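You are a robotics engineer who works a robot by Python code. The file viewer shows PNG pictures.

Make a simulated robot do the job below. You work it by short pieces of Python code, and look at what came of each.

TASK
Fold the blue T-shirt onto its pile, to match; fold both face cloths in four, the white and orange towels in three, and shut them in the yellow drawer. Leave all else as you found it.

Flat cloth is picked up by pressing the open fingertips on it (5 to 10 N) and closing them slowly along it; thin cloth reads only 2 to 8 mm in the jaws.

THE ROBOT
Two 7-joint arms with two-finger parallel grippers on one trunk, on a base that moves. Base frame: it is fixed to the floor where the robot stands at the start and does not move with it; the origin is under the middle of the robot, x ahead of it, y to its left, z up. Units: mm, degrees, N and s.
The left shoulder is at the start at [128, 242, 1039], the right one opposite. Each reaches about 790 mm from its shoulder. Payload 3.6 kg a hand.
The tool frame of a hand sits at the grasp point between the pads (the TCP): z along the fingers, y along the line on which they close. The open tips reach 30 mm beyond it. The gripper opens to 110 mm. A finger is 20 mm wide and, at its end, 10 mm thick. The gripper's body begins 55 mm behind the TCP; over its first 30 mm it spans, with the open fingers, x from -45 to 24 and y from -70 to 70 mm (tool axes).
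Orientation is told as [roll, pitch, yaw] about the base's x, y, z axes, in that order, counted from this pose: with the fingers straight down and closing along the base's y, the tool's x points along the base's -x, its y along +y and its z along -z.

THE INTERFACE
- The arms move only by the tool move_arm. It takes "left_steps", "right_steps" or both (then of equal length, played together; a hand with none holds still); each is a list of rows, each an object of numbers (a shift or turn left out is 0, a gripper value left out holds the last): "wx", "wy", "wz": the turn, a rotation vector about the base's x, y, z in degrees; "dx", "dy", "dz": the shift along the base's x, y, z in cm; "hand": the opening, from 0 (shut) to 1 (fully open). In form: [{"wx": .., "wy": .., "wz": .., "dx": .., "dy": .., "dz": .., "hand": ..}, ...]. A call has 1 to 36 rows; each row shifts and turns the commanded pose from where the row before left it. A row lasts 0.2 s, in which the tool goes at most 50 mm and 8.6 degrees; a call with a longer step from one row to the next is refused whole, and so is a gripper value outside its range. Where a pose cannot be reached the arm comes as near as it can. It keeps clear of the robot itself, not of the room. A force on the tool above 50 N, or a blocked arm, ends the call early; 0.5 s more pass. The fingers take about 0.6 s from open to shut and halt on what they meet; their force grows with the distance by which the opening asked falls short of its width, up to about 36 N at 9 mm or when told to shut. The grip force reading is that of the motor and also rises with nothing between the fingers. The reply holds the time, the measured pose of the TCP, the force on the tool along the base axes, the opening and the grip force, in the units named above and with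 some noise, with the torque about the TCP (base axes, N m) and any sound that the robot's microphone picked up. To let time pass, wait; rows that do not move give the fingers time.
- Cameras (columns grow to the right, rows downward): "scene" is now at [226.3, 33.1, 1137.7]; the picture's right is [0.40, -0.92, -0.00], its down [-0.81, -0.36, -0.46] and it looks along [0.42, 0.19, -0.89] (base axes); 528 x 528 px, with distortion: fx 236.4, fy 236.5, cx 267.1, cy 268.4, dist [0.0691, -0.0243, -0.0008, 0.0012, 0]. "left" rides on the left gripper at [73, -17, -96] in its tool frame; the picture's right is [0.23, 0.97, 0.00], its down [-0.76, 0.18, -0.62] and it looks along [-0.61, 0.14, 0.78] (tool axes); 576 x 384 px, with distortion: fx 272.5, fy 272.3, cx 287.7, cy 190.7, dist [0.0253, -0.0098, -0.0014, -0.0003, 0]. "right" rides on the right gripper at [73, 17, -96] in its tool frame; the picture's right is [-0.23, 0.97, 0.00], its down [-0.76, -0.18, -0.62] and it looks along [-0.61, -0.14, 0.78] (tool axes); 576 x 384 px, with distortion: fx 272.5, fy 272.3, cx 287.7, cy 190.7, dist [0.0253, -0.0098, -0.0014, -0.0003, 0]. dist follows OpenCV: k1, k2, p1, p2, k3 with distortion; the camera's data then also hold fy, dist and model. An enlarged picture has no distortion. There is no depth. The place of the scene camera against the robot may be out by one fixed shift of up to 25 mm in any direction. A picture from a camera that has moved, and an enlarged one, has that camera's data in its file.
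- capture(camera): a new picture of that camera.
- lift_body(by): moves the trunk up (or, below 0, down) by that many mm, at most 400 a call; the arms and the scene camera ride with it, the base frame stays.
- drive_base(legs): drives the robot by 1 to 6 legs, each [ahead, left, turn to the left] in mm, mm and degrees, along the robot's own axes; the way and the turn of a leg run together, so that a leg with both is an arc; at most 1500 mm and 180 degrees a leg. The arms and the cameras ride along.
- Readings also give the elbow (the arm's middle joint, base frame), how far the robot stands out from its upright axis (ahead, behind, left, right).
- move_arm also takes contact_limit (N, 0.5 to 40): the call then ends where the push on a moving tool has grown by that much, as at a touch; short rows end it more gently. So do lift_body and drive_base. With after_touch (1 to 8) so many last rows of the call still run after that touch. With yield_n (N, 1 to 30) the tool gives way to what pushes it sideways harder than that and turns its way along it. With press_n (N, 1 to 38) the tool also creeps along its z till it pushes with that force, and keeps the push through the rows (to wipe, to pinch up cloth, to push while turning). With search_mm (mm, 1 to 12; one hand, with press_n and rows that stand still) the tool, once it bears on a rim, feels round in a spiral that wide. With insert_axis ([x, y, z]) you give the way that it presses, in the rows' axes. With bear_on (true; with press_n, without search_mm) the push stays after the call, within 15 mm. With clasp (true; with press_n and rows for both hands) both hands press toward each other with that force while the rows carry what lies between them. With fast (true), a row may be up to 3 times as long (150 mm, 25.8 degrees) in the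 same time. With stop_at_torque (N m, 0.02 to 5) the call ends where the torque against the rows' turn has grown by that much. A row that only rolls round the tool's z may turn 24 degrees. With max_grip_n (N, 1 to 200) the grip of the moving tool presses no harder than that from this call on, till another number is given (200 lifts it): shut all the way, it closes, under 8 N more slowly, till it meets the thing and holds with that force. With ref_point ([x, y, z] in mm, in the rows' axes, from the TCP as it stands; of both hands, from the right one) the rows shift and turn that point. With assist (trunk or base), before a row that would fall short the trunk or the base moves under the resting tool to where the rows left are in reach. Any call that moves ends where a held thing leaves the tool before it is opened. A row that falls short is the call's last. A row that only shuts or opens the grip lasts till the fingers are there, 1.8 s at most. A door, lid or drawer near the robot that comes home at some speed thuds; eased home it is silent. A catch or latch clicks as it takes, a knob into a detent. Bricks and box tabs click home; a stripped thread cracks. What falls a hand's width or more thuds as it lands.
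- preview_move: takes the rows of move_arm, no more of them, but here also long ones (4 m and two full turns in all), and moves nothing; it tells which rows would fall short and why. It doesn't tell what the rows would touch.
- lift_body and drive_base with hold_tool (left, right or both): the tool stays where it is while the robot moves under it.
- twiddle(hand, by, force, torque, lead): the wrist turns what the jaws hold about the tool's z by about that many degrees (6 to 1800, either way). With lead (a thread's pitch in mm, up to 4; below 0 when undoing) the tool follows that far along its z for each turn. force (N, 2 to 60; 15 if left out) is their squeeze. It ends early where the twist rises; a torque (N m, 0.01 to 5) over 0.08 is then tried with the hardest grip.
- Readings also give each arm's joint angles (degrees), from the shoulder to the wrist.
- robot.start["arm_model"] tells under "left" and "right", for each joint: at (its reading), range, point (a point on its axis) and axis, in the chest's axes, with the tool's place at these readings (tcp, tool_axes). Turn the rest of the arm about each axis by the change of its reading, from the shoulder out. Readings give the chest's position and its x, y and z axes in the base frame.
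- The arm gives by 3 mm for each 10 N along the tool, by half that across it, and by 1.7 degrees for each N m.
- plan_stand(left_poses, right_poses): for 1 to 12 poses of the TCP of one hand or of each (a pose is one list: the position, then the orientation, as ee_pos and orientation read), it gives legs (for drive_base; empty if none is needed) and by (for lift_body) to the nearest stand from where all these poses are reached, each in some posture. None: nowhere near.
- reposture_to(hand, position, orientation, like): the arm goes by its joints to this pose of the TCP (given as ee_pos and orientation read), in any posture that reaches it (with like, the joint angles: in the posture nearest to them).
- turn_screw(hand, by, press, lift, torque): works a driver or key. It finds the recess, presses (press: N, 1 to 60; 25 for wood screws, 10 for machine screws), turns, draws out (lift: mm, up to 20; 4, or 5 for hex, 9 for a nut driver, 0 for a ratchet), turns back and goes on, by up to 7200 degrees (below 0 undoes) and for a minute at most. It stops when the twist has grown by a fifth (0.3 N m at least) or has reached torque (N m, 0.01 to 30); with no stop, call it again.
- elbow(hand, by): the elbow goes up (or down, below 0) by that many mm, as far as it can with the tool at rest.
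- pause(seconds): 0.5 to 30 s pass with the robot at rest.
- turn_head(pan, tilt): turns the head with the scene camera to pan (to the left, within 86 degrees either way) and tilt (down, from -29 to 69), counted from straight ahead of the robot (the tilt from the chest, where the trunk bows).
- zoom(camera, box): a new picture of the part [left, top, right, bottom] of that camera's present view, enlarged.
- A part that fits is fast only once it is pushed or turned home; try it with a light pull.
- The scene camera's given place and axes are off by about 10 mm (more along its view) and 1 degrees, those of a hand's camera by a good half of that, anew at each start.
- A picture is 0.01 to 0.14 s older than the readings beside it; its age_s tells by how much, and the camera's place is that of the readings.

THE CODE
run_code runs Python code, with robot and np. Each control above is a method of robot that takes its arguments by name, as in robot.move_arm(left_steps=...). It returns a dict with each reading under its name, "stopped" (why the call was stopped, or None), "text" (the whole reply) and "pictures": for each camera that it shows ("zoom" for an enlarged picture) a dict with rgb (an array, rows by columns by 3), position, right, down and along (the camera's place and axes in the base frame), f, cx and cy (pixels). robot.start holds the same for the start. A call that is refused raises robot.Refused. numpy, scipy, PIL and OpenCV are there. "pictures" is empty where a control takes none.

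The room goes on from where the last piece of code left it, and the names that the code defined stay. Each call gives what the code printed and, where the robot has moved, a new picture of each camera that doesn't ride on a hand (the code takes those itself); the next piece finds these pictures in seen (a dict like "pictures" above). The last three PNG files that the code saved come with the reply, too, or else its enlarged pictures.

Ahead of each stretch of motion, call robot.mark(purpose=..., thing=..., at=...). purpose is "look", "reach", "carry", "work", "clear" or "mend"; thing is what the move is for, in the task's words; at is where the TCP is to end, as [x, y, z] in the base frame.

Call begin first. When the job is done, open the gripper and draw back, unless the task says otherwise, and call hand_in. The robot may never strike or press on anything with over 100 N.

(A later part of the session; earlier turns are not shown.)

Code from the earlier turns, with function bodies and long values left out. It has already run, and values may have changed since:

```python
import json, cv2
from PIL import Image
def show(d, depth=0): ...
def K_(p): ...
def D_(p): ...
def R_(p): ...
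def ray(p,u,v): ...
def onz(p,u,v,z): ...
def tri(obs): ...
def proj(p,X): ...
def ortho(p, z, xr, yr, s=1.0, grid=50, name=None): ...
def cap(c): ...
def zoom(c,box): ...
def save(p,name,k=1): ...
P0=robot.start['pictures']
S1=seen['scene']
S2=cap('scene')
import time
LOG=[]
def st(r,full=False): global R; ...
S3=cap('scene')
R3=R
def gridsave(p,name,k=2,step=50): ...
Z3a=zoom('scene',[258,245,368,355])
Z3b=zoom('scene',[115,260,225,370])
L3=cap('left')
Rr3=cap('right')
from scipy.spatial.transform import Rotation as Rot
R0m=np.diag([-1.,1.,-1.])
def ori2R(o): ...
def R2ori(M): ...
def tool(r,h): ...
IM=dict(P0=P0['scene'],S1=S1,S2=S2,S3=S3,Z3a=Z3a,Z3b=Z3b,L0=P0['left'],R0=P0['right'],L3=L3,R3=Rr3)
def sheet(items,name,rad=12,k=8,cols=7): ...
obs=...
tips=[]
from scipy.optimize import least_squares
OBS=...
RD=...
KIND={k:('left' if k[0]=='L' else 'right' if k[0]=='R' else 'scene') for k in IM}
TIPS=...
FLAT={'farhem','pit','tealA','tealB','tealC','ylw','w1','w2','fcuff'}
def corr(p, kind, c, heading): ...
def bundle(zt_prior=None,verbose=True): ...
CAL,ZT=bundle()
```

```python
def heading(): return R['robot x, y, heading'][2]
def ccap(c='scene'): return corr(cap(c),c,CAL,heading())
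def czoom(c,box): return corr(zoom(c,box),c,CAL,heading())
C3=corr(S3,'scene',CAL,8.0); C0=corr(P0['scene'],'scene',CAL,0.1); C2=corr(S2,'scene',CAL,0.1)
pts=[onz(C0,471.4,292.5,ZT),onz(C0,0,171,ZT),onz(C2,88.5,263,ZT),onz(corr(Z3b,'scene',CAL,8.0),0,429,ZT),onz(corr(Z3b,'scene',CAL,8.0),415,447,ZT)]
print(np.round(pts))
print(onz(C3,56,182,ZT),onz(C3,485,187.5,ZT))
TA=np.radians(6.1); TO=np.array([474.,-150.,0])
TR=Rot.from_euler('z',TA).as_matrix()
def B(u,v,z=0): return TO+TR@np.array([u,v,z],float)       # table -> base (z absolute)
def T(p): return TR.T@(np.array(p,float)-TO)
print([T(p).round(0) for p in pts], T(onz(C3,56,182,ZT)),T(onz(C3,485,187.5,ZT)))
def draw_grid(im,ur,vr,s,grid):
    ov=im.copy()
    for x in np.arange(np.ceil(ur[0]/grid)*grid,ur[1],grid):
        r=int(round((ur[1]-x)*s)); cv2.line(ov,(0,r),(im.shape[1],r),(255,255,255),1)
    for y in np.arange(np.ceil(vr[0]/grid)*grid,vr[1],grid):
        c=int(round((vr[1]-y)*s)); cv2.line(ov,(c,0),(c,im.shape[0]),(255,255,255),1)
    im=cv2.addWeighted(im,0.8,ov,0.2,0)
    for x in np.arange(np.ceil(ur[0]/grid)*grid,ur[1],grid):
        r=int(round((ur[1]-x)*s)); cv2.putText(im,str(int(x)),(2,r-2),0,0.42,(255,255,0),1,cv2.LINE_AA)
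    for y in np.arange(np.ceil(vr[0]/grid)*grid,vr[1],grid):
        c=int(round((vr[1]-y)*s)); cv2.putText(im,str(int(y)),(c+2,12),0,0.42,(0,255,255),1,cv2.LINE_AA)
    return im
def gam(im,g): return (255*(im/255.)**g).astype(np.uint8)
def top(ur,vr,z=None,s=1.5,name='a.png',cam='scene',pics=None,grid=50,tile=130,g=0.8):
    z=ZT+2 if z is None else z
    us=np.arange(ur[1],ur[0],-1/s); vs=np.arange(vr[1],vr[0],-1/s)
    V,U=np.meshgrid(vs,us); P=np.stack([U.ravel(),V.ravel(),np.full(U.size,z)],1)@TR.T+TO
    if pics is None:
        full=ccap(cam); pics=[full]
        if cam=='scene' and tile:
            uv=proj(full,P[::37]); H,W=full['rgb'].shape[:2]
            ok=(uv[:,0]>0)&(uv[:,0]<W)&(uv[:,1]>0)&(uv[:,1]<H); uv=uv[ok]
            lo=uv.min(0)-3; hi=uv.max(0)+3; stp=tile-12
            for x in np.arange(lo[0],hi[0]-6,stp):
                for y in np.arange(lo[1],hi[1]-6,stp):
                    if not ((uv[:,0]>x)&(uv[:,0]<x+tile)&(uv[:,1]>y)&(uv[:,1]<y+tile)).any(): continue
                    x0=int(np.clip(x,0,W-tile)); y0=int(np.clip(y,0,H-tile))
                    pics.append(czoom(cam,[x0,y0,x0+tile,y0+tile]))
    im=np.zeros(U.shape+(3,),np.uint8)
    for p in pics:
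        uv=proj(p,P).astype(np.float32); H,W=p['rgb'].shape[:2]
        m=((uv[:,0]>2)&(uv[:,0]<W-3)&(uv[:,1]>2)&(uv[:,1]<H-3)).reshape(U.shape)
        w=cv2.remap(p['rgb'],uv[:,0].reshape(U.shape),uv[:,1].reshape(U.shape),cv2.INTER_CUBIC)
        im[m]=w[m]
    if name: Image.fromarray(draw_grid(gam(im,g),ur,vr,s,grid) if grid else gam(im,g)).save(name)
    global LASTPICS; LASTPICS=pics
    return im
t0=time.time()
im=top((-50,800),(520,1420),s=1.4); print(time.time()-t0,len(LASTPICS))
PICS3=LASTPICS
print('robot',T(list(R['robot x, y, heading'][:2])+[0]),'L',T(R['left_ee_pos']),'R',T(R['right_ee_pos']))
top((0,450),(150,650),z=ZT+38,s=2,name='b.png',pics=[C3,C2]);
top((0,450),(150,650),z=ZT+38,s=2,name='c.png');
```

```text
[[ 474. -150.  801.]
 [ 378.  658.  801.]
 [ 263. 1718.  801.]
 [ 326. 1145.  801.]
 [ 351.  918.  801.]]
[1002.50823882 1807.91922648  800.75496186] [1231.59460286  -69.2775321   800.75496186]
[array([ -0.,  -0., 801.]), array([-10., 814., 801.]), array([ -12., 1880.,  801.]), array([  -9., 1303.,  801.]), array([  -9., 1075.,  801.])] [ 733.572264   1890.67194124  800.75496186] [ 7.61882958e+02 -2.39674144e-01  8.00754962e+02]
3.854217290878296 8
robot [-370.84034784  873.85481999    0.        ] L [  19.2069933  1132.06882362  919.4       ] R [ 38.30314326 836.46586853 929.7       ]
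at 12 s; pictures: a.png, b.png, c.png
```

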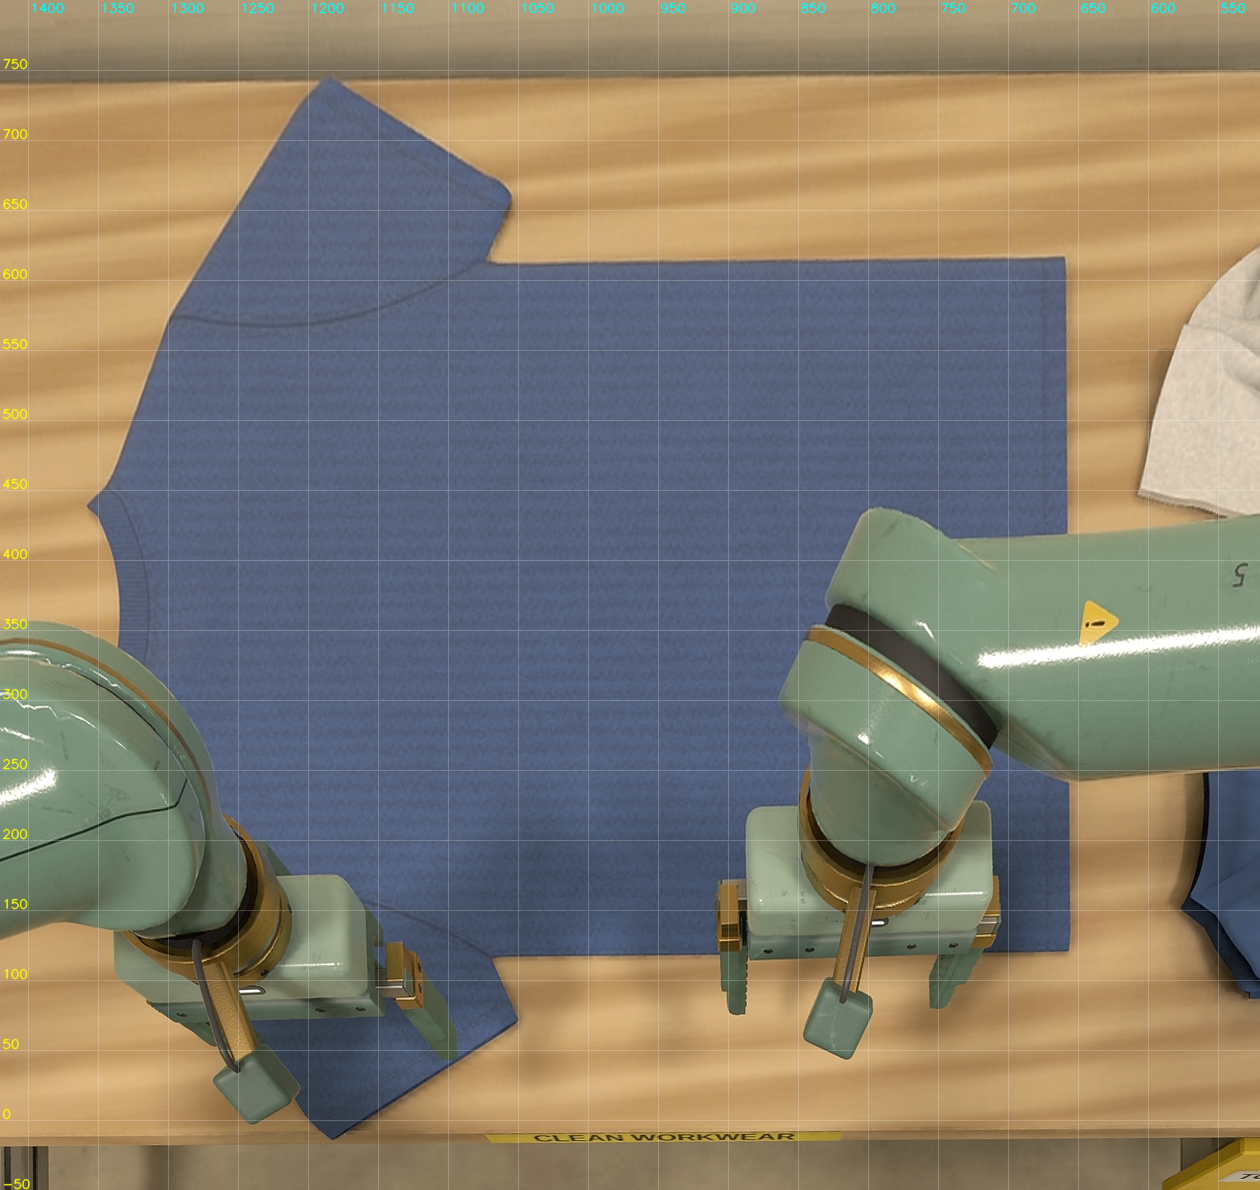

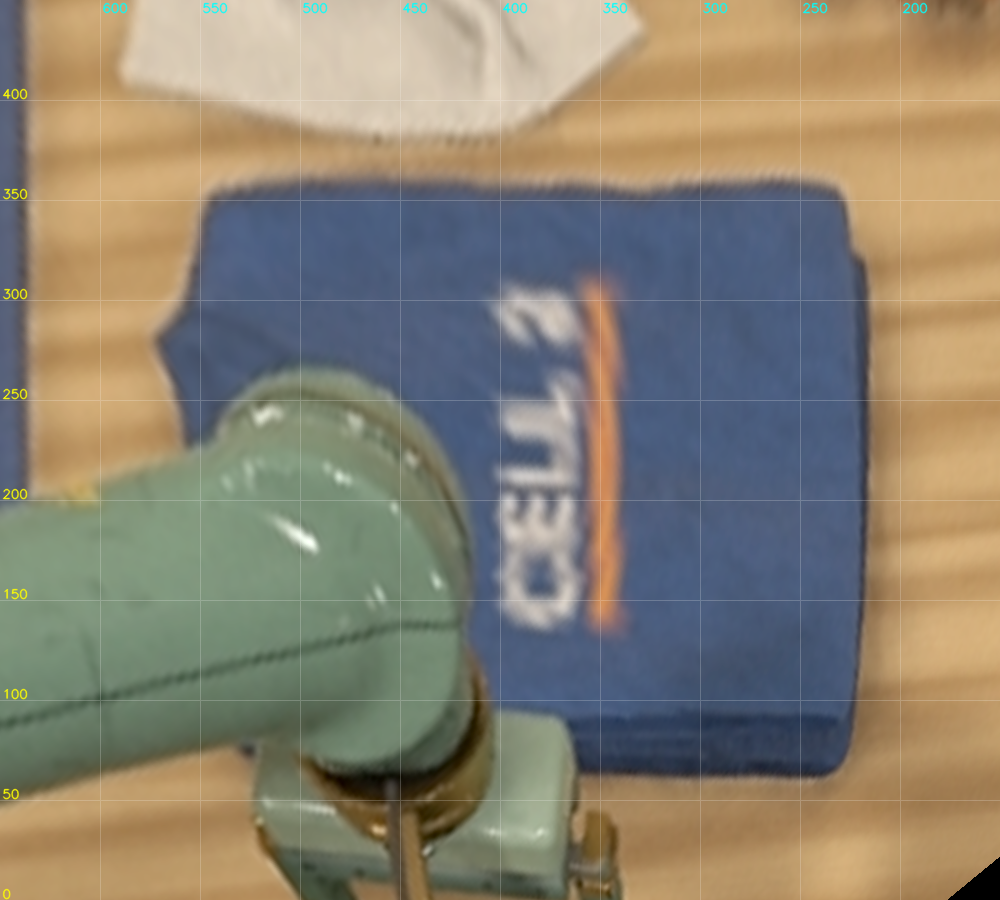

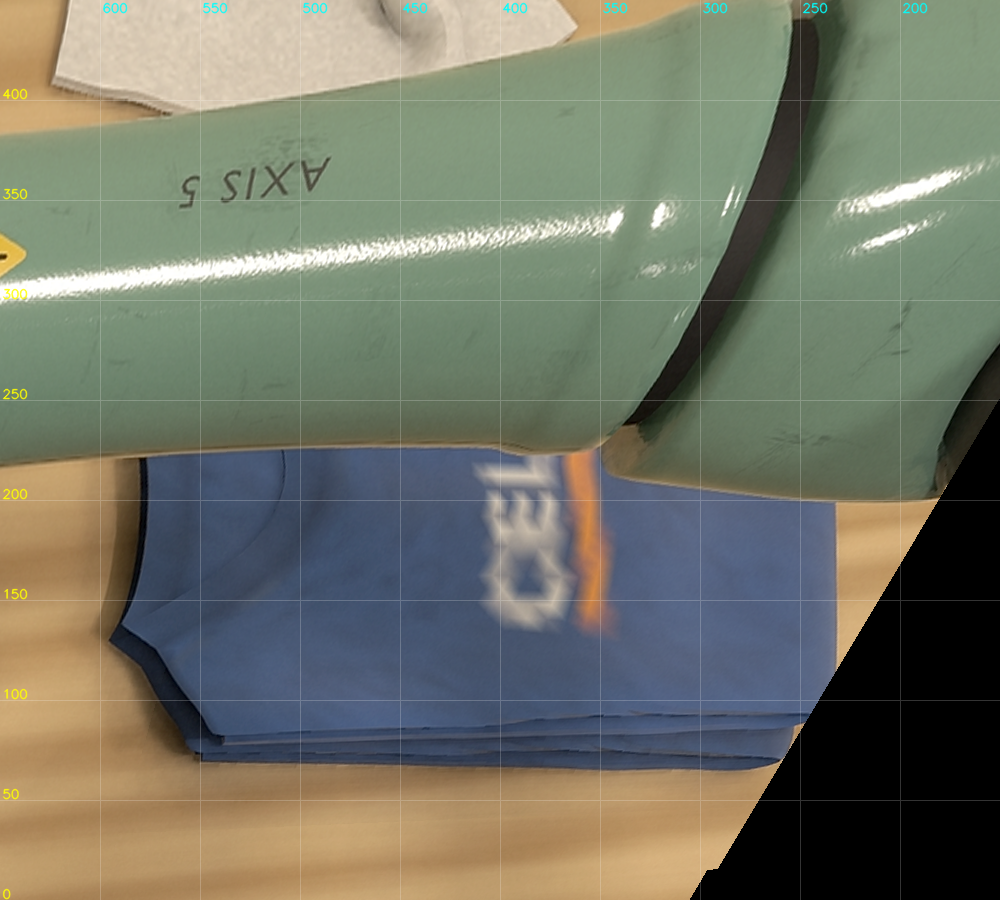

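```python
TA=np.radians(6.55); TR=Rot.from_euler('z',TA).as_matrix(); TO=np.array([474.,-150.,0])
AM=robot.start['arm_model']
def fk(h,q):
    m=AM[h]; Rm=np.eye(3); t=np.zeros(3); P=[];A=[]
    for i in range(7):
        p=np.array(m['point'][i]); a=np.array(m['axis'][i])
        P.append(Rm@p+t); A.append(Rm@a)
        Ri=Rot.from_rotvec(a*np.radians(q[i]-m['at'][i])).as_matrix()
        t=t+Rm@(p-Ri@p); Rm=Rm@Ri
    return Rm@np.array(m['tcp'])+t, Rm@np.array(m['tool_axes']).T, np.array(P), np.array(A)
CH=[(1044.6,17.64),(1322.7,3.07)]
def chest(bu,bv,hd,z):
    c=np.array(sorted(CH)); k=np.polyfit(c[:,0],c[:,1],1 if len(c)<3 else 2); bow=np.radians(max(0,np.polyval(k,z)))
    Rz=Rot.from_euler('z',TA+np.radians(hd)).as_matrix()
    return B(bu,bv,z)+Rz@[362*np.sin(bow),0,0], Rz@Rot.from_euler('y',bow).as_matrix()
def chest_now(): return np.array(R['chest position']), np.array(R['chest axes']).T
def ik(h,q0,p,M,ch,it=60):
    c,C=ch; p=C.T@(p-c); M=C.T@M; q=np.array(q0,float); rg=np.array(AM[h]['range']); mid=rg.mean(1); hw=(rg[:,1]-rg[:,0])/2
    for i in range(it):
        x,Mx,P,A=fk(h,q)
        e=np.r_[(p-x)/200,Rot.from_matrix(M@Mx.T).as_rotvec()]
        J=np.vstack([np.cross(A,x-P).T/200,A.T])
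        w=1/(1+ (np.abs(q-mid)/hw)**12*30); W=np.diag(w)
        Ji=W@J.T@np.linalg.inv(J@W@J.T+1e-3*np.eye(6))
        g=-0.05*((q-mid)/hw)**7
        dq=Ji@e+(np.eye(7)-Ji@J)@g
        q=np.clip(q+np.degrees(np.clip(dq,-.2,.2)),rg[:,0]+2,rg[:,1]-2)
        if np.linalg.norm(e)<2e-3 and i>3: break
    x,Mx,P,A=fk(h,q)
    return q,np.linalg.norm(p-x),np.degrees(Rot.from_matrix(M@Mx.T).magnitude()),P@C.T+c
# orientation in table axes: yaw about z, then lean of the fingers toward +u (fu) and +v (fv)
def O(yaw=0,fu=0,fv=0):
    return TR@Rot.from_rotvec(np.radians([fv,-fu,0])).as_matrix()@Rot.from_euler('z',yaw,degrees=True).as_matrix()@R0m
# a waypoint: (fingertip point u,v,height over table), orientation, opening mm
def W(u,v,hz,M,w=None): return (B(u,v,ZT+hz),M,w)
def tip_now(h):
    p,M=tool(R,h); return p+M[:,2]*30,M
def tipT(h):
    t=T(tip_now(h)[0]); t[2]-=ZT; return t.round(1)
def tcp_of(w): return w[0]-w[1][:,2]*30
from scipy.interpolate import PchipInterpolator
from scipy.spatial.transform import Slerp
GW={'left':110,'right':110}
def plan(L=None,Rt=None,vmax=40,amax=7.5,ease=True,nmin=1):
    hs={h:w for h,w in(('left',L),('right',Rt)) if w}
    n=len(next(iter(hs.values()))); D={}
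    for h,ws in hs.items():
        t,M=tip_now(h); ps=[t]+[w[0] for w in ws]; Ms=[M]+[w[1] for w in ws]; g=[GW[h]]
        for w in ws: g.append(g[-1] if w[2] is None else w[2])
        D[h]=(np.array(ps),Rot.from_matrix(Ms),np.array(g,float))
    seg=np.zeros(n)
    for h,(ps,Ms,g) in D.items():
        seg=np.maximum(seg,np.maximum(np.linalg.norm(np.diff(ps,axis=0),axis=1)/vmax,np.degrees((Ms[1:]*Ms[:-1].inv()).magnitude())/amax))
    seg=np.maximum(seg,0.3); tk=np.r_[0,np.cumsum(seg)]; N=max(nmin,int(np.ceil(tk[-1]))+(1 if ease and tk[-1]>2 else 0))
    while True:
        wts=np.ones(N)
        if ease and N>3: wts[0]=wts[-1]=0.5
        ts=np.clip(np.r_[0,np.cumsum(wts)]/wts.sum()*tk[-1],0,tk[-1]); out={}; ok=True
        for h,(ps,Ms,g) in D.items():
            P=PchipInterpolator(tk,ps)(ts); Q=Slerp(tk,Ms)(ts); G=np.interp(ts,tk,g)
            C=P-Q.as_matrix()[:,:,2]*30; dP=np.diff(C,axis=0); dW=np.degrees((Q[1:]*Q[:-1].inv()).as_rotvec())
            if np.linalg.norm(dP,axis=1).max()>49.5 or np.linalg.norm(dW,axis=1).max()>8.5: ok=False
            rows=[]; last=g[0]
            for i in range(N):
                r=dict(dx=dP[i,0]/10,dy=dP[i,1]/10,dz=dP[i,2]/10,wx=dW[i,0],wy=dW[i,1],wz=dW[i,2]); r={k:round(float(x),3) for k,x in r.items()}
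                if (abs(G[i+1]-last)>=3.5 and (abs(G[i+1]-g[-1])>=3.5 or G[i+1]==g[-1])) or (i==N-1 and abs(G[i+1]-last)>0.01):
                    r['hand']=float(np.clip(G[i+1]/110,0,1)); last=G[i+1]
                rows.append(r)
            out[h]=dict(rows=rows,C=C,Q=Q,g=g[-1])
        if ok: return out
        N+=1
def pv(pl):
    a={h+'_steps':d['rows'][:36] for h,d in pl.items()}
    print('rows',len(next(iter(pl.values()))['rows']),robot.preview_move(**a)['text'])
def brief():
    s=f"t={R['t']} stop={R['stopped']} base={T(list(R['robot x, y, heading'][:2])+[0])[:2].round(0)} hd={heading()-np.degrees(TA):.1f} chestz={R['chest position'][2]}"
    for h in ['left','right']:
        s+=f"\n {h[0]}: tip={tipT(h)} o={R2ori(TR.T@tool(R,h)[1]).round(1)} F={R[h+'_contact_force']} w={R[h+'_gripper_width']} g={R[h+'_grasp_force']} q={np.round(R[h+'_joint angles']).astype(int).tolist()}"
    known=('t:','left_','right_','trunk travel','robot x','stands out','chest ','head pan')
    for l in R['text'].split('\n'):
        if not l.startswith(known): s+='\n  >> '+l
    print(s)
def upd(r,quiet=False):
    global R
    R=r; LOG.append({k:v for k,v in r.items() if k not in('pictures',)})
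    if not quiet: brief()
    return r
def go(pl,quiet=False,**kw):
    n=len(next(iter(pl.values()))['rows'])
    for i in range(0,n,36):
        r=upd(robot.move_arm(**{h+'_steps':d['rows'][i:i+36] for h,d in pl.items()},**kw),quiet)
        if r['stopped']: break
    for h,d in pl.items(): GW[h]=d['g']
    return r
def simik(h,ws,ch,q0=None,verbose=True):
    q=np.array(R[h+'_joint angles']) if q0 is None else q0; out=[]
    for w in ws:
        q,e,a,P=ik(h,q,tcp_of(w),w[1],ch); out.append(round(e+3*a))
        if verbose: print(h[0],T(w[0]).round(0),'err',round(e,1),round(a,1),'q',q.round(0),'elb',T(P[3]).round(0),'d',np.linalg.norm(P[5]-P[1]).round(0))
    return q,out
def mark(purpose,thing,w): robot.mark(purpose=purpose,thing=thing,at=[round(float(x),1) for x in (tcp_of(w) if isinstance(w,tuple) else w)])
print(tipT('left'),tipT('right'),T(list(R['robot x, y, heading'][:2])+[0]))
top((-50,800),(520,1420),s=1.4,pics=PICS3)
for z in (1120,1200):
    print('z',z); ch=chest(-364,877,1.5,z)
    simik('left',[W(35,1165,0,O(0,20)),W(-60,1165,15,O(0,0)),W(-145,1165,20,O(0,-15)),W(-60,1165,150,O(0,-15)),W(60,1165,190,O(0,-25)),W(260,1165,20,O(0,-30))],ch)
    simik('right',[W(136,690,0,O(0,20)),W(-45,690,20,O(0,-15)),W(60,690,100,O(0,-25)),W(160,690,20,O(0,-30))],ch)
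```

```text
[  28.2 1131.6   88.6] [ 44.7 836.3  98.9] [-363.9657411   876.74041158    0.        ]
z 1120
l [  35. 1165.  801.] err 0.1 0.0 q [ 67.  74. -77. 141.  74. -91.  97.] elb [-179. 1415. 1052.] d 254.0
l [ -60. 1165.  816.] err 30.9 5.5 q [  72.   78.  -79.  142.  102. -102.  100.] elb [-191. 1422. 1072.] d 251.0
l [-145. 1165.  821.] err 56.4 10.7 q [  72.   82.  -83.  142.  115. -107.  103.] elb [-211. 1428. 1081.] d 252.0
l [ -60. 1165.  951.] err 0.1 0.0 q [ 120.   72.  -96.  138.  156. -122.  108.] elb [-153. 1412. 1147.] d 271.0
l [  60. 1165.  991.] err 25.1 7.9 q [ 140.   47. -127.  101.  162. -119.   82.] elb [ -75. 1337. 1240.] d 427.0
l [ 260. 1165.  821.] err 55.2 17.6 q [  92.    6.  -23.   18.   82. -139.   54.] elb [  44. 1152. 1081.] d 602.0
r [136. 690. 801.] err 0.0 0.0 q [ 107.   47. -116.  123. -145.   79. -115.] elb [ -16.  433. 1116.] d 336.0
r [-45. 690. 821.] err 0.0 0.0 q [  96.   54. -100.  135. -121.  101. -128.] elb [ -42.  410. 1081.] d 283.0
r [ 60. 690. 901.] err 0.0 0.0 q [ 113.   43. -104.  106. -101.  113. -156.] elb [  -4.  451. 1146.] d 410.0
r [160. 690. 821.] err 1.1 9.3 q [ 108.   24. -120.   67.  -91.  109. -170.] elb [  45.  542. 1122.] d 534.0
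z 1200
l [  35. 1165.  801.] err 0.0 0.0 q [ 55.  67. -81. 128.  59. -80.  91.] elb [-188. 1398. 1094.] d 318.0
l [ -60. 1165.  816.] err 0.0 0.0 q [ 59.  71. -84. 135.  85. -92.  93.] elb [-197. 1408. 1115.] d 286.0
l [-145. 1165.  821.] err 0.1 0.0 q [ 58.  73. -87. 139.  98. -98.  96.] elb [-209. 1413. 1120.] d 265.0
l [ -60. 1165.  951.] err 0.0 0.0 q [  86.   69.  -82.  133.  137. -119.  103.] elb [-164. 1405. 1168.] d 294.0
l [  60. 1165.  991.] err 0.1 0.0 q [ 110.   49. -106.   96.  156. -124.   87.] elb [ -73. 1342. 1230.] d 447.0
l [ 260. 1165.  821.] err 196.6 50.4 q [  94.  -16.  -51.    4.   67. -112.   14.] elb [   5. 1019. 1186.] d 602.0
r [136. 690. 801.] err 0.0 0.0 q [  95.   41. -121.  110. -149.   67. -109.] elb [ -24.  459. 1161.] d 393.0
r [-45. 690. 821.] err 0.0 0.0 q [  85.   49. -107.  123. -126.   90. -130.] elb [ -57.  426. 1132.] d 338.0
r [ 60. 690. 901.] err 0.0 0.0 q [ 101.   38. -110.   96. -101.  102. -158.] elb [ -13.  472. 1194.] d 446.0
r [160. 690. 821.] err 2.8 18.2 q [  92.   15. -121.   46.  -91.  106. -170.] elb [  26.  588. 1142.] d 576.0
at 12 s; pictures: a.png
```

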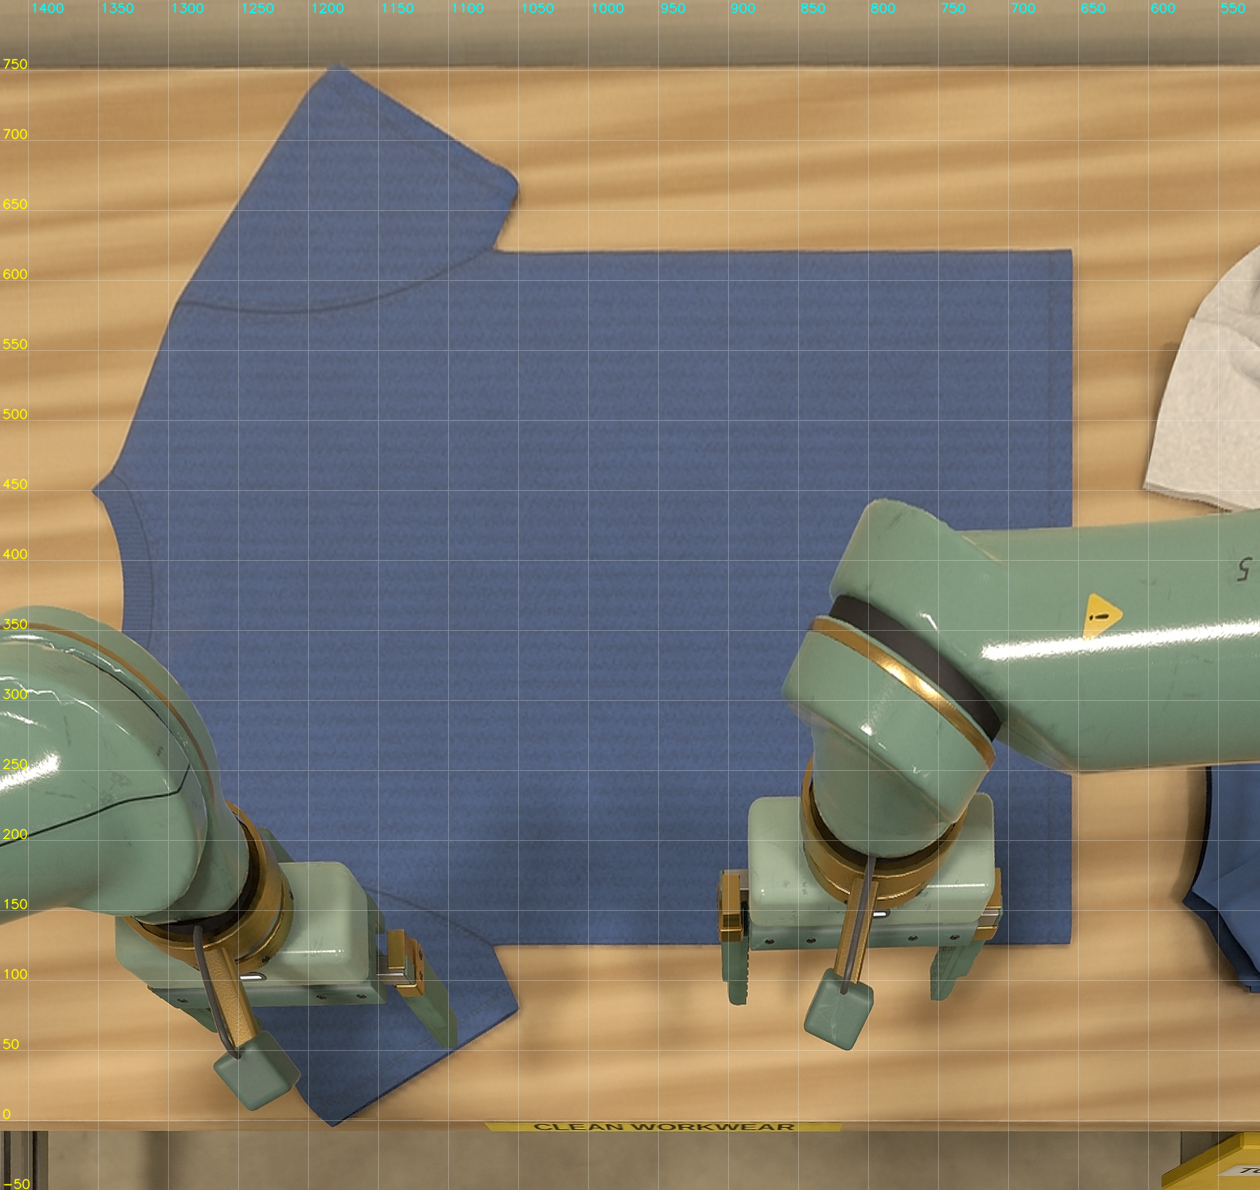

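```python
wl=W(38,1165,18,O(),46); wr=W(141,690,18,O(),46)
mark("reach","blue T-shirt, near sleeve and near hem corner",wl)
upd(robot.lift_body(by=-120,hold_tool='both'))
CH.append((R['chest position'][2],np.degrees(np.arcsin(R['chest axes'][2][0]/np.cos(np.radians(heading())))))); print(CH)
pl=plan([W(35,1155,55,O()),wl],[W(115,725,60,O()),wr]); pv(pl)
go(pl)
def hands(name='b.png',k=1.25,g=0.7):
    ps=[ccap('left'),ccap('right')]
    Image.fromarray(np.hstack([cv2.resize(gam(p['rgb'][:280],g)[::-1,::-1],None,fx=k,fy=k,interpolation=cv2.INTER_CUBIC) for p in ps])).save(name); return ps
HP=hands()
a=top((-30,130),(1080,1260),s=4,pics=[HP[0]],name='a.png',grid=20)
a=top((70,230),(610,790),s=4,pics=[HP[1]],name='c.png',grid=20)
```

```text
t=14.3 stop=None base=[-364.  877.] hd=1.5 chestz=1205.4
 l: tip=[  28.2 1131.8   88.9] o=[-0.5  0.   1.4] F=[0.0, -0.3, 0.1] w=109.9 g=0.0 q=[75, 58, -81, 122, 107, -104, 96]
 r: tip=[ 44.8 836.3  99.3] o=[0.2 0.3 1.7] F=[0.1, 0.1, -0.1] w=109.9 g=0.0 q=[91, 22, -98, 108, -129, 98, -123]
[(1044.6, 17.64), (1322.7, 3.07), (1205.4, np.float64(7.56093480609731))]
rows 6 every row is in reach
t=16.6 stop=None base=[-364.  877.] hd=1.5 chestz=1205.3
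 l: tip=[  37.7 1165.    17.3] o=[ 0.  -0.2  0.1] F=[0.2, -0.3, 0.2] w=46.2 g=0.0 q=[65, 59, -81, 113, 95, -94, 82]
 r: tip=[140.6 690.8  18.3] o=[0.1 0.2 0.1] F=[0.1, 0.0, 0.1] w=45.8 g=0.1 q=[85, 37, -102, 90, -124, 84, -146]
  >> left joints allow a turn about the tool's z of: [250.0, -90.0]
  >> right joints allow a turn about the tool's z of: [340.0, -30.0]
at 17 s; pictures: scene, b.png, a.png, c.png
```

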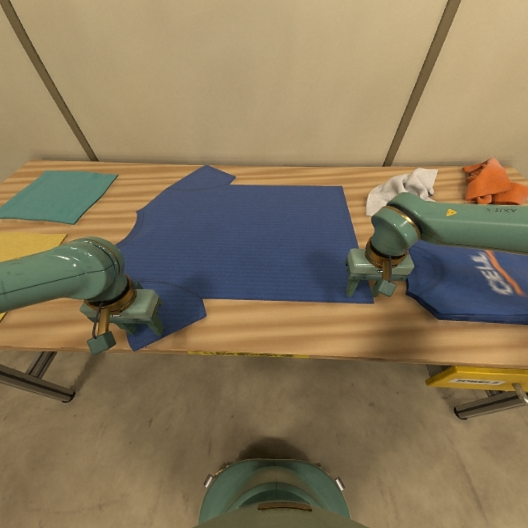

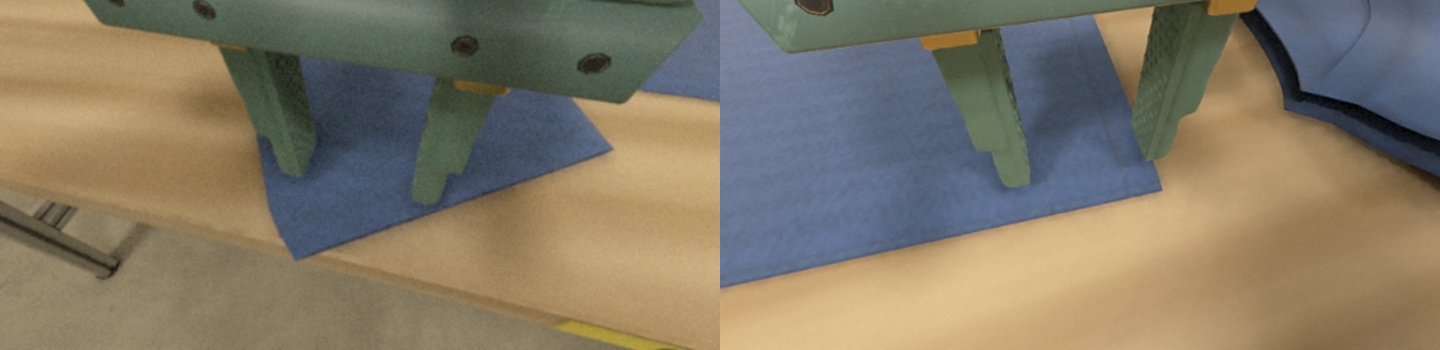

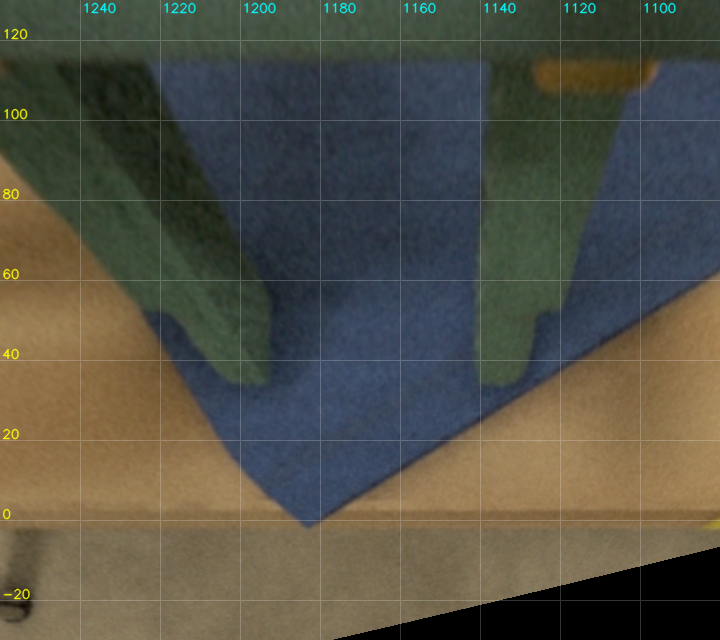

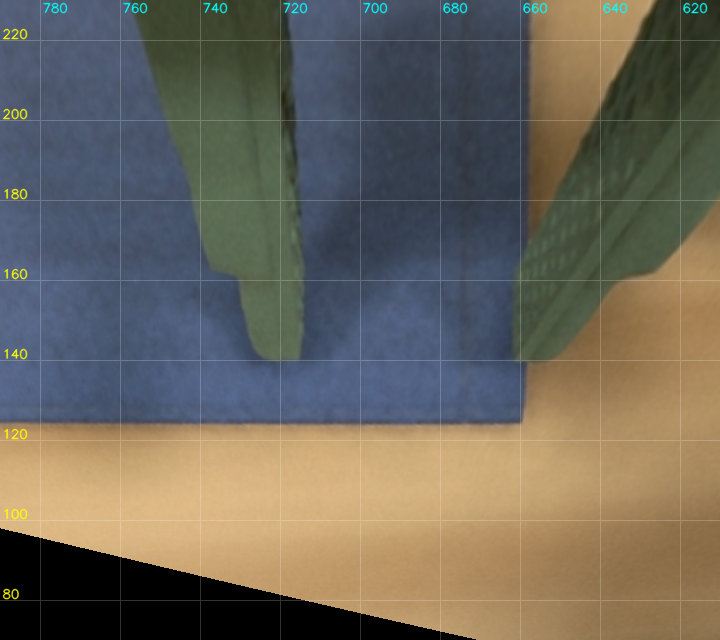

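```python
def press(hs,n=7,rows=5,quiet=False):
    return upd(robot.move_arm(**{h+'_steps':[{'dz':0} for _ in range(rows)] for h in hs},press_n=n),quiet)
def close(hs,n=7,step=5.5,extra=2,quiet=False,**kw):
    N=int(np.ceil(max(GW[h] for h in hs)/step))
    a={h+'_steps':[{'hand':float(GW[h]*(1-(i+1)/N)/110)} for i in range(N)]+[{'hand':0.0}]*extra for h in hs}
    for h in hs: GW[h]=0
    return upd(robot.move_arm(**a,press_n=n,**kw),quiet)
BOTH=['left','right']
wl=W(38,1166,6,O()); wr=W(139,694,6,O())
go(plan([wl],[wr]),quiet=True)
press(BOTH)
close(BOTH)
HP=hands()
```

```text
t=18.6 stop=None base=[-364.  877.] hd=1.5 chestz=1205.7
 l: tip=[  38.  1165.9    4.4] o=[-0.3  0.2  0.1] F=[-0.5, 1.3, 8.2] w=45.8 g=0.1 q=[63, 58, -81, 111, 93, -92, 80]
 r: tip=[1.387e+02 6.932e+02 5.000e-01] o=[-0.  -0.4 -0. ] F=[-1.1, -0.4, 7.9] w=46.2 g=0.6 q=[83, 36, -103, 89, -126, 82, -145]
  >> left joints allow a turn about the tool's z of: [250.0, -90.0]
  >> right joints allow a turn about the tool's z of: [340.0, -30.0]
t=22.4 stop=stopped in row 8 (right hand): the held thing left the tool; the commanded pose is now the measured one base=[-364.  877.] hd=1.5 chestz=1205.3
 l: tip=[  38.3 1164.9    4.9] o=[-0.4  0.  -0.2] F=[0.7, -0.6, 1.7] w=5.6 g=2.4 q=[63, 58, -81, 112, 93, -92, 80]
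 r: tip=[139.3 694.3   1.1] o=[-0.1 -0.4 -0. ] F=[0.3, 0.9, 1.5] w=5.9 g=2.5 q=[83, 36, -103, 89, -126, 82, -145]
  >> left joints allow a turn about the tool's z of: [250.0, -90.0]
  >> right joints allow a turn about the tool's z of: [340.0, -30.0]
  >> stopped in row 8 (right hand): the held thing left the tool; the commanded pose is now the measured one
at 22 s; pictures: scene, b.png
```

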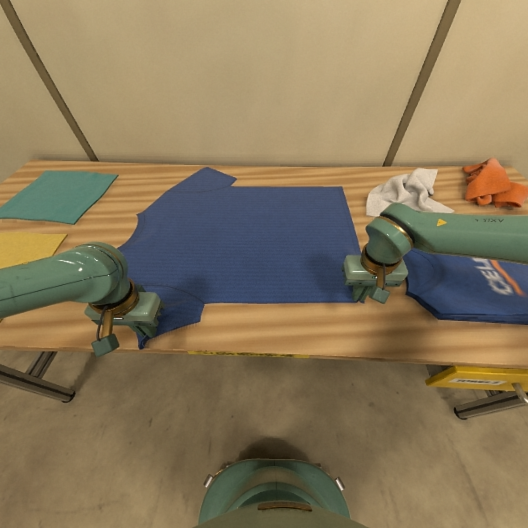

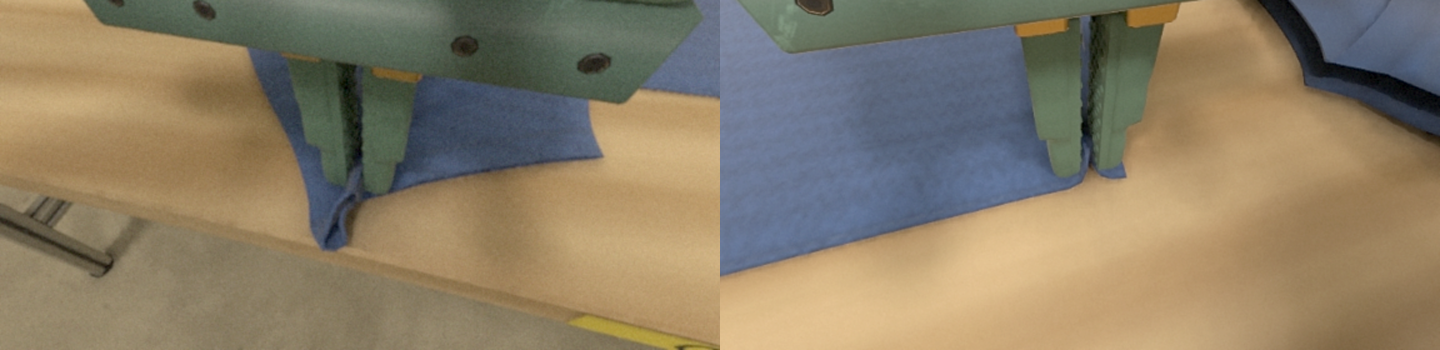

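```python
upd(robot.move_arm(left_steps=[{'hand':0.0},{'hand':0.0}],right_steps=[{'hand':0.0},{'hand':0.0}]))
HP=hands()
top((-50,800),(520,1420),s=1.2)
```

```text
t=23.6 stop=None base=[-364.  877.] hd=1.5 chestz=1205.5
 l: tip=[  38.4 1164.8    4.6] o=[-0.5  0.  -0.2] F=[0.3, -0.6, 2.9] w=3.8 g=36.3 q=[63, 58, -81, 111, 93, -92, 80]
 r: tip=[139.8 694.1   0.9] o=[-0.  -0.4 -0. ] F=[-0.7, 1.4, 3.1] w=3.1 g=35.9 q=[83, 36, -103, 89, -126, 82, -145]
  >> left joints allow a turn about the tool's z of: [250.0, -90.0]
  >> right joints allow a turn about the tool's z of: [340.0, -30.0]
at 24 s; pictures: scene, b.png, a.png
```

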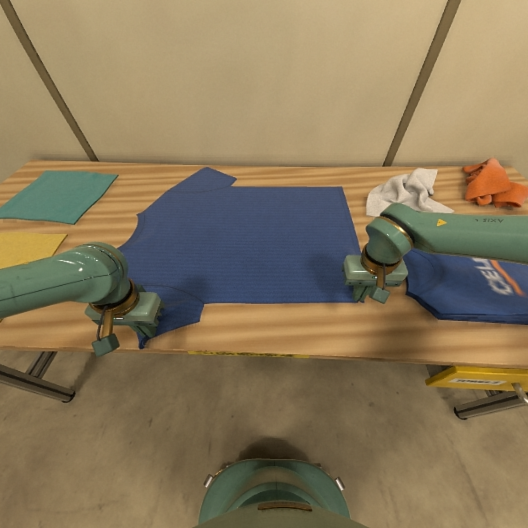

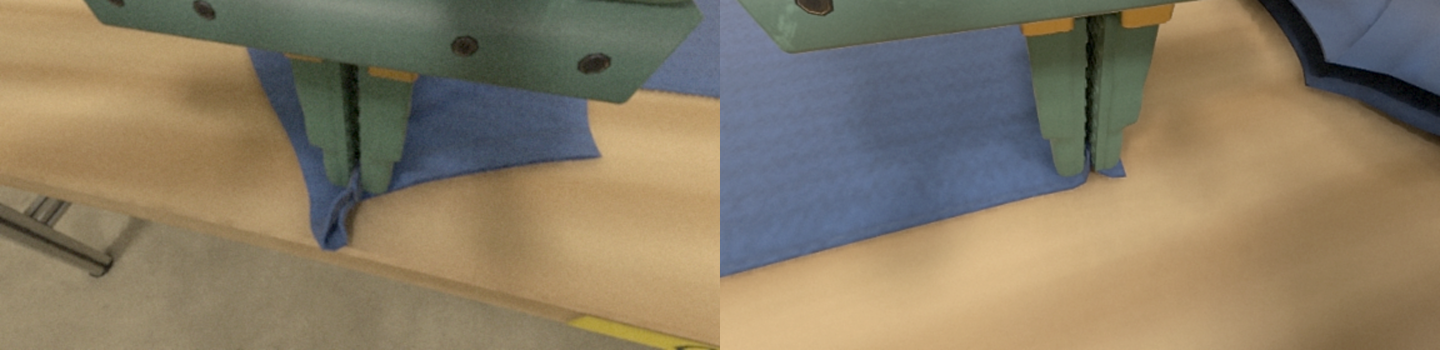

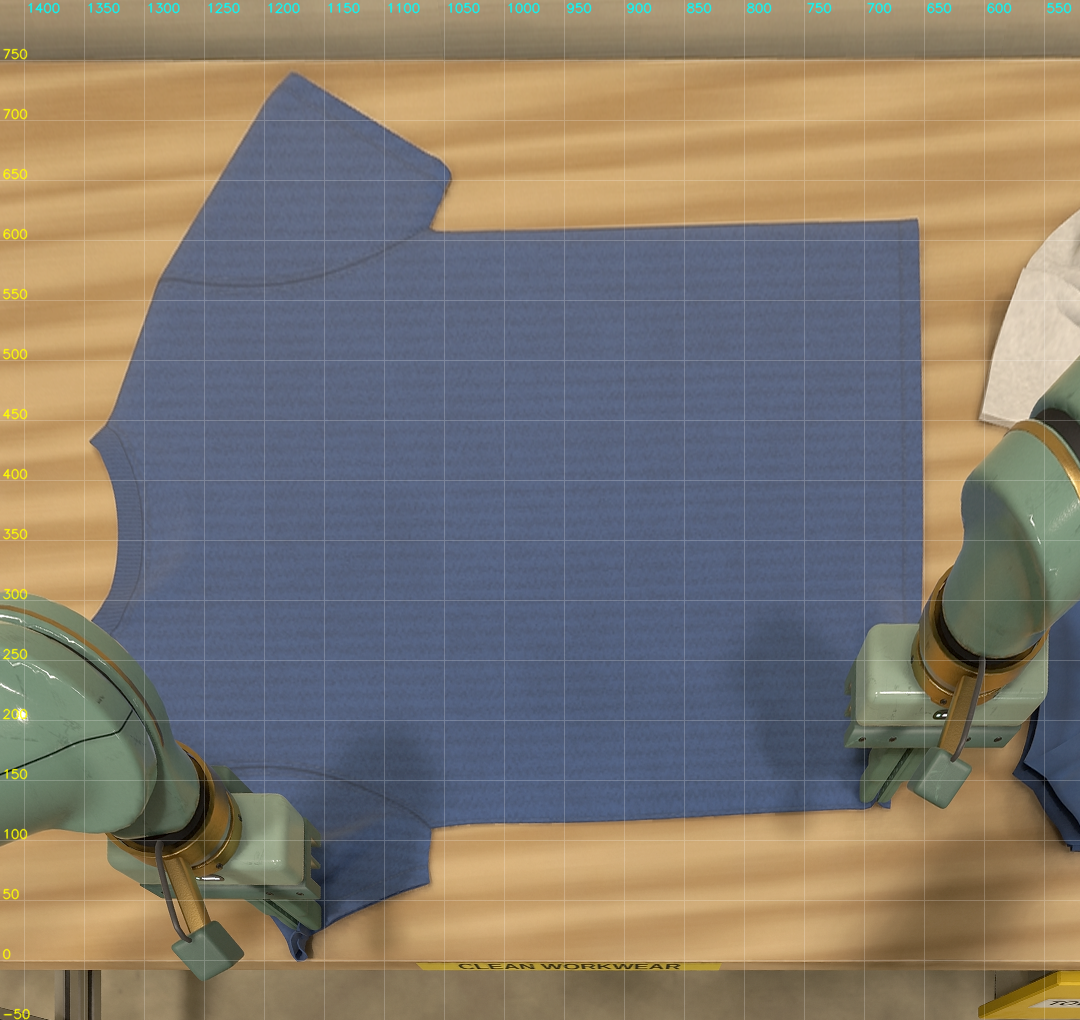

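```python
wl=W(-130,1154,22,O(0,-8)); wr=W(-42,711,18,O(0,-8))
mark("work","blue T-shirt: draw it into reach",wl)
pl=plan([W(25,1157,18,O()),wl],[W(126,708,14,O()),wr],vmax=30); pv(pl)
go(pl)
top((-200,650),(520,1420),s=1.2)
HP=hands()
```

```text
rows 8 every row is in reach
t=25.7 stop=None base=[-364.  877.] hd=1.5 chestz=1205.4
 l: tip=[-130.2 1154.2   22.1] o=[ 0.  8. -0.] F=[0.5, 0.0, 0.1] w=3.8 g=36.3 q=[57, 72, -88, 140, 90, -96, 98]
 r: tip=[-43.2 710.   16.5] o=[-0.1  7.9 -0.1] F=[0.3, -0.2, -0.1] w=3.1 g=36.1 q=[82, 45, -108, 124, -134, 88, -122]
  >> left joints allow a turn about the tool's z of: [270.0, -70.0]
  >> right joints allow a turn about the tool's z of: [320.0, -70.0]
at 26 s; pictures: scene, a.png, b.png
```

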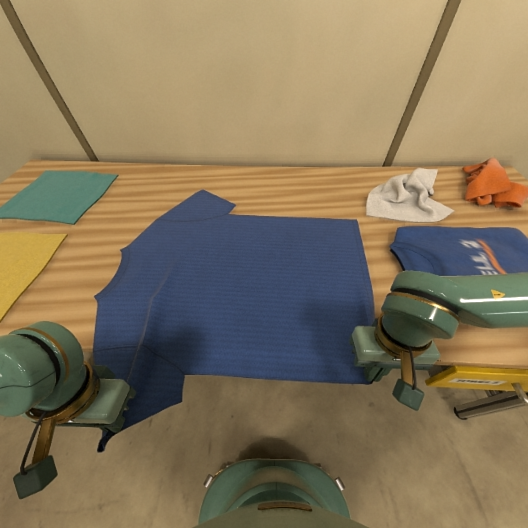

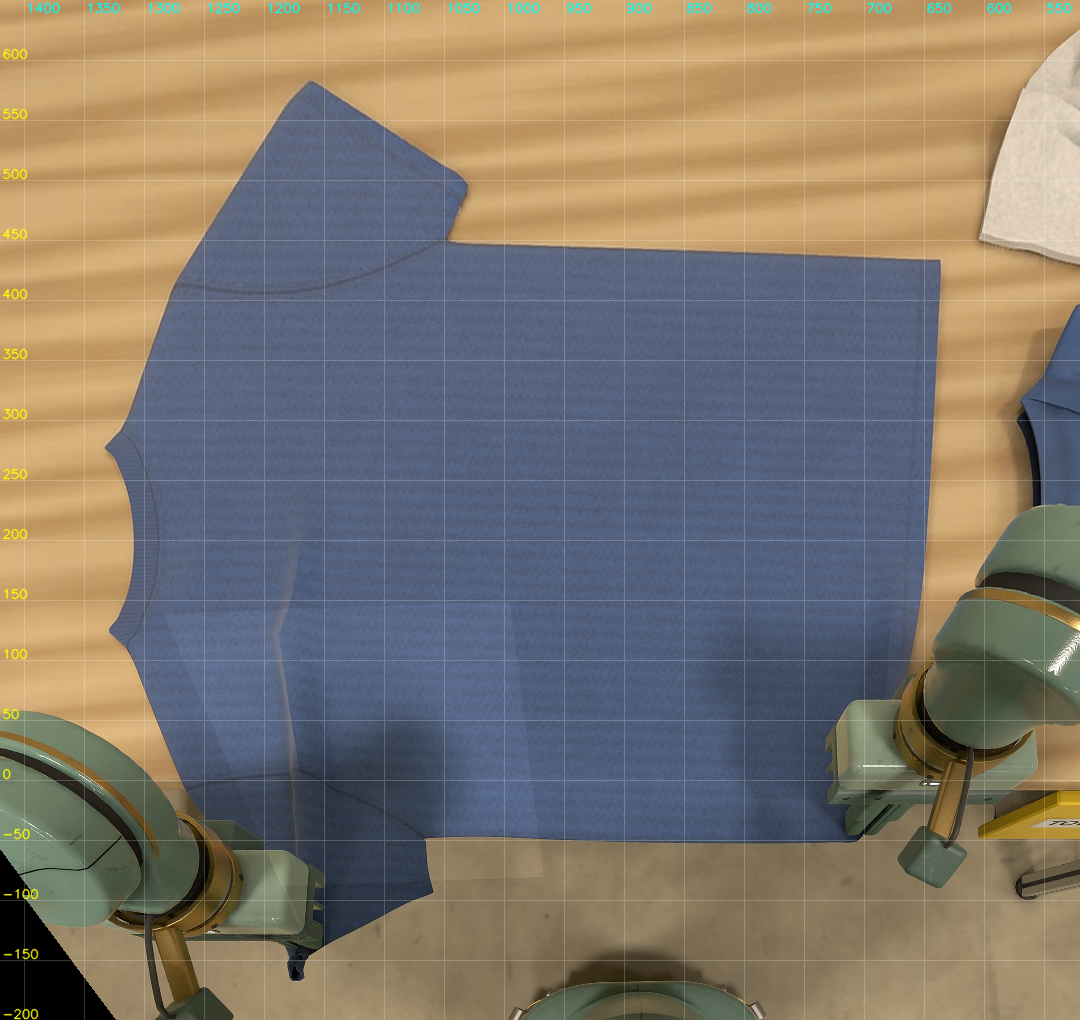

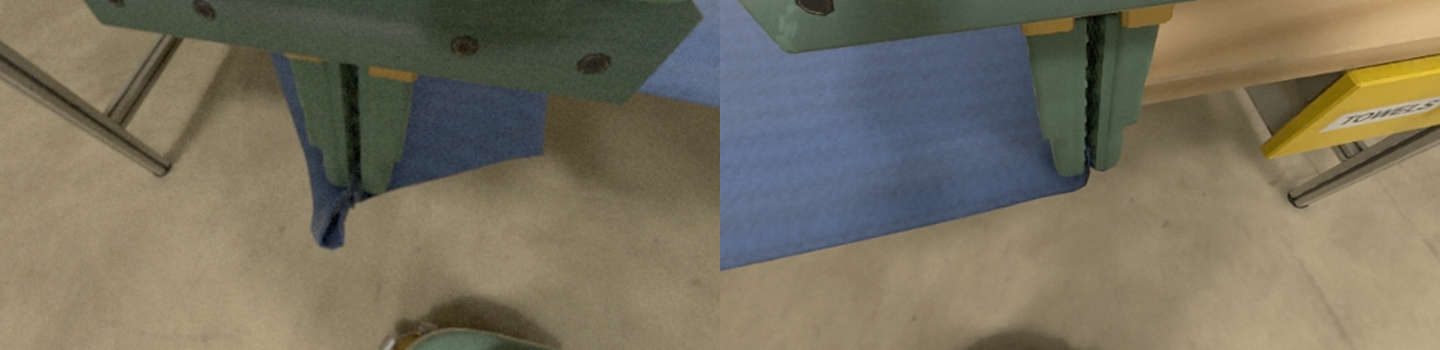

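```python
for z in (1205,1140):
    print('z',z); ch=chest(-220,877,0,z)
    simik('left',[W(70,1150,175,O(0,-22)),W(170,1148,120,O(0,-30)),W(248,1147,22,O(0,-38)),W(300,1147,100,O(0,0)),W(545,1145,0,O(0,25)),W(545,1145,0,O(-90,25))],ch)
    simik('right',[W(54,709,85,O(0,-22)),W(100,708,60,O(0,-30)),W(138,707,20,O(0,-38)),W(300,700,100,O(0,0)),W(420,675,0,O(0,15)),W(420,675,0,O(90,15))],ch)
```

```text
z 1205
l [  70. 1150.  976.] err 0.0 0.0 q [  97.   67.  -94.  130.  147. -119.  104.] elb [  -3. 1394. 1199.] d 308.0
l [ 170. 1148.  921.] err 0.0 0.0 q [  93.   49. -100.   96.  148. -121.   88.] elb [  71. 1336. 1179.] d 444.0
l [ 248. 1147.  823.] err 0.0 0.0 q [  78.   25.  -95.   46.  148. -131.   69.] elb [ 125. 1222. 1103.] d 576.0
l [ 300. 1147.  901.] err 0.0 0.0 q [ 92.  47. -98.  91. 115. -94.  73.] elb [  80. 1326. 1178.] d 461.0
l [ 545. 1145.  801.] err 110.7 19.9 q [ 79.   2. -70.   9.  96. -45.  15.] elb [ 147. 1102. 1115.] d 603.0
l [ 545. 1145.  801.] err 137.4 25.6 q [ 81.   2. -67.   9.  98. -46. -73.] elb [ 150. 1101. 1126.] d 603.0
r [ 54. 709. 886.] err 0.0 0.0 q [  84.   46.  -98.  127. -119.  102. -131.] elb [  76.  431. 1141.] d 319.0
r [100. 708. 861.] err 0.0 0.0 q [  85.   40. -103.  108. -109.  102. -146.] elb [  97.  457. 1142.] d 400.0
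r [138. 707. 821.] err 0.1 0.0 q [  87.   30. -113.   86.  -97.  100. -161.] elb [ 124.  505. 1138.] d 480.0
r [300. 700. 901.] err 0.0 0.0 q [ 100.   33. -109.   90. -113.   86. -149.] elb [ 123.  487. 1206.] d 465.0
r [420. 675. 801.] err 0.0 0.0 q [  87.   23. -110.   59. -114.   61. -153.] elb [ 139.  541. 1137.] d 551.0
r [420. 675. 801.] err 7.5 56.8 q [ 100.   19. -137.   68.  -97.   40. -170.] elb [ 149.  551. 1192.] d 531.0
z 1140
l [  70. 1150.  976.] err 0.2 0.0 q [ 132.   67. -115.  134.  159. -116.  103.] elb [   0. 1396. 1200.] d 289.0
l [ 170. 1148.  921.] err 0.1 0.1 q [ 118.   51. -117.  105.  158. -115.   86.] elb [  80. 1344. 1186.] d 413.0
l [ 248. 1147.  823.] err 0.2 0.1 q [  94.   34. -106.   66.  158. -128.   77.] elb [ 140. 1269. 1095.] d 534.0
l [ 300. 1147.  901.] err 0.0 0.0 q [ 114.   49. -111.  100.  125.  -93.   76.] elb [  89. 1337. 1178.] d 433.0
l [ 545. 1145.  801.] err 0.0 0.0 q [ 89.  14. -93.  23. 102. -61.  28.] elb [ 171. 1163. 1068.] d 600.0
l [ 545. 1145.  801.] err 0.0 0.0 q [ 87.  14. -85.  23.  95. -63. -61.] elb [ 170. 1163. 1063.] d 600.0
r [ 54. 709. 886.] err 0.0 0.0 q [  94.   48.  -93.  136. -112.  108. -127.] elb [  97.  423. 1105.] d 282.0
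r [100. 708. 861.] err 0.0 0.0 q [  94.   44.  -99.  118. -106.  108. -142.] elb [ 112.  441. 1104.] d 359.0
r [138. 707. 821.] err 0.0 0.0 q [  95.   36. -108.   99.  -99.  107. -155.] elb [ 135.  475. 1098.] d 435.0
r [300. 700. 901.] err 0.0 0.0 q [ 110.   37. -105.   98. -113.   96. -149.] elb [ 132.  469. 1169.] d 436.0
r [420. 675. 801.] err 0.0 0.0 q [  97.   30. -106.   75. -121.   72. -150.] elb [ 151.  502. 1106.] d 511.0
r [420. 675. 801.] err 5.5 54.7 q [ 114.   23. -138.   81.  -98.   45. -170.] elb [ 160.  529. 1181.] d 496.0
at 26 s; pictures: none, as the robot has not moved
```

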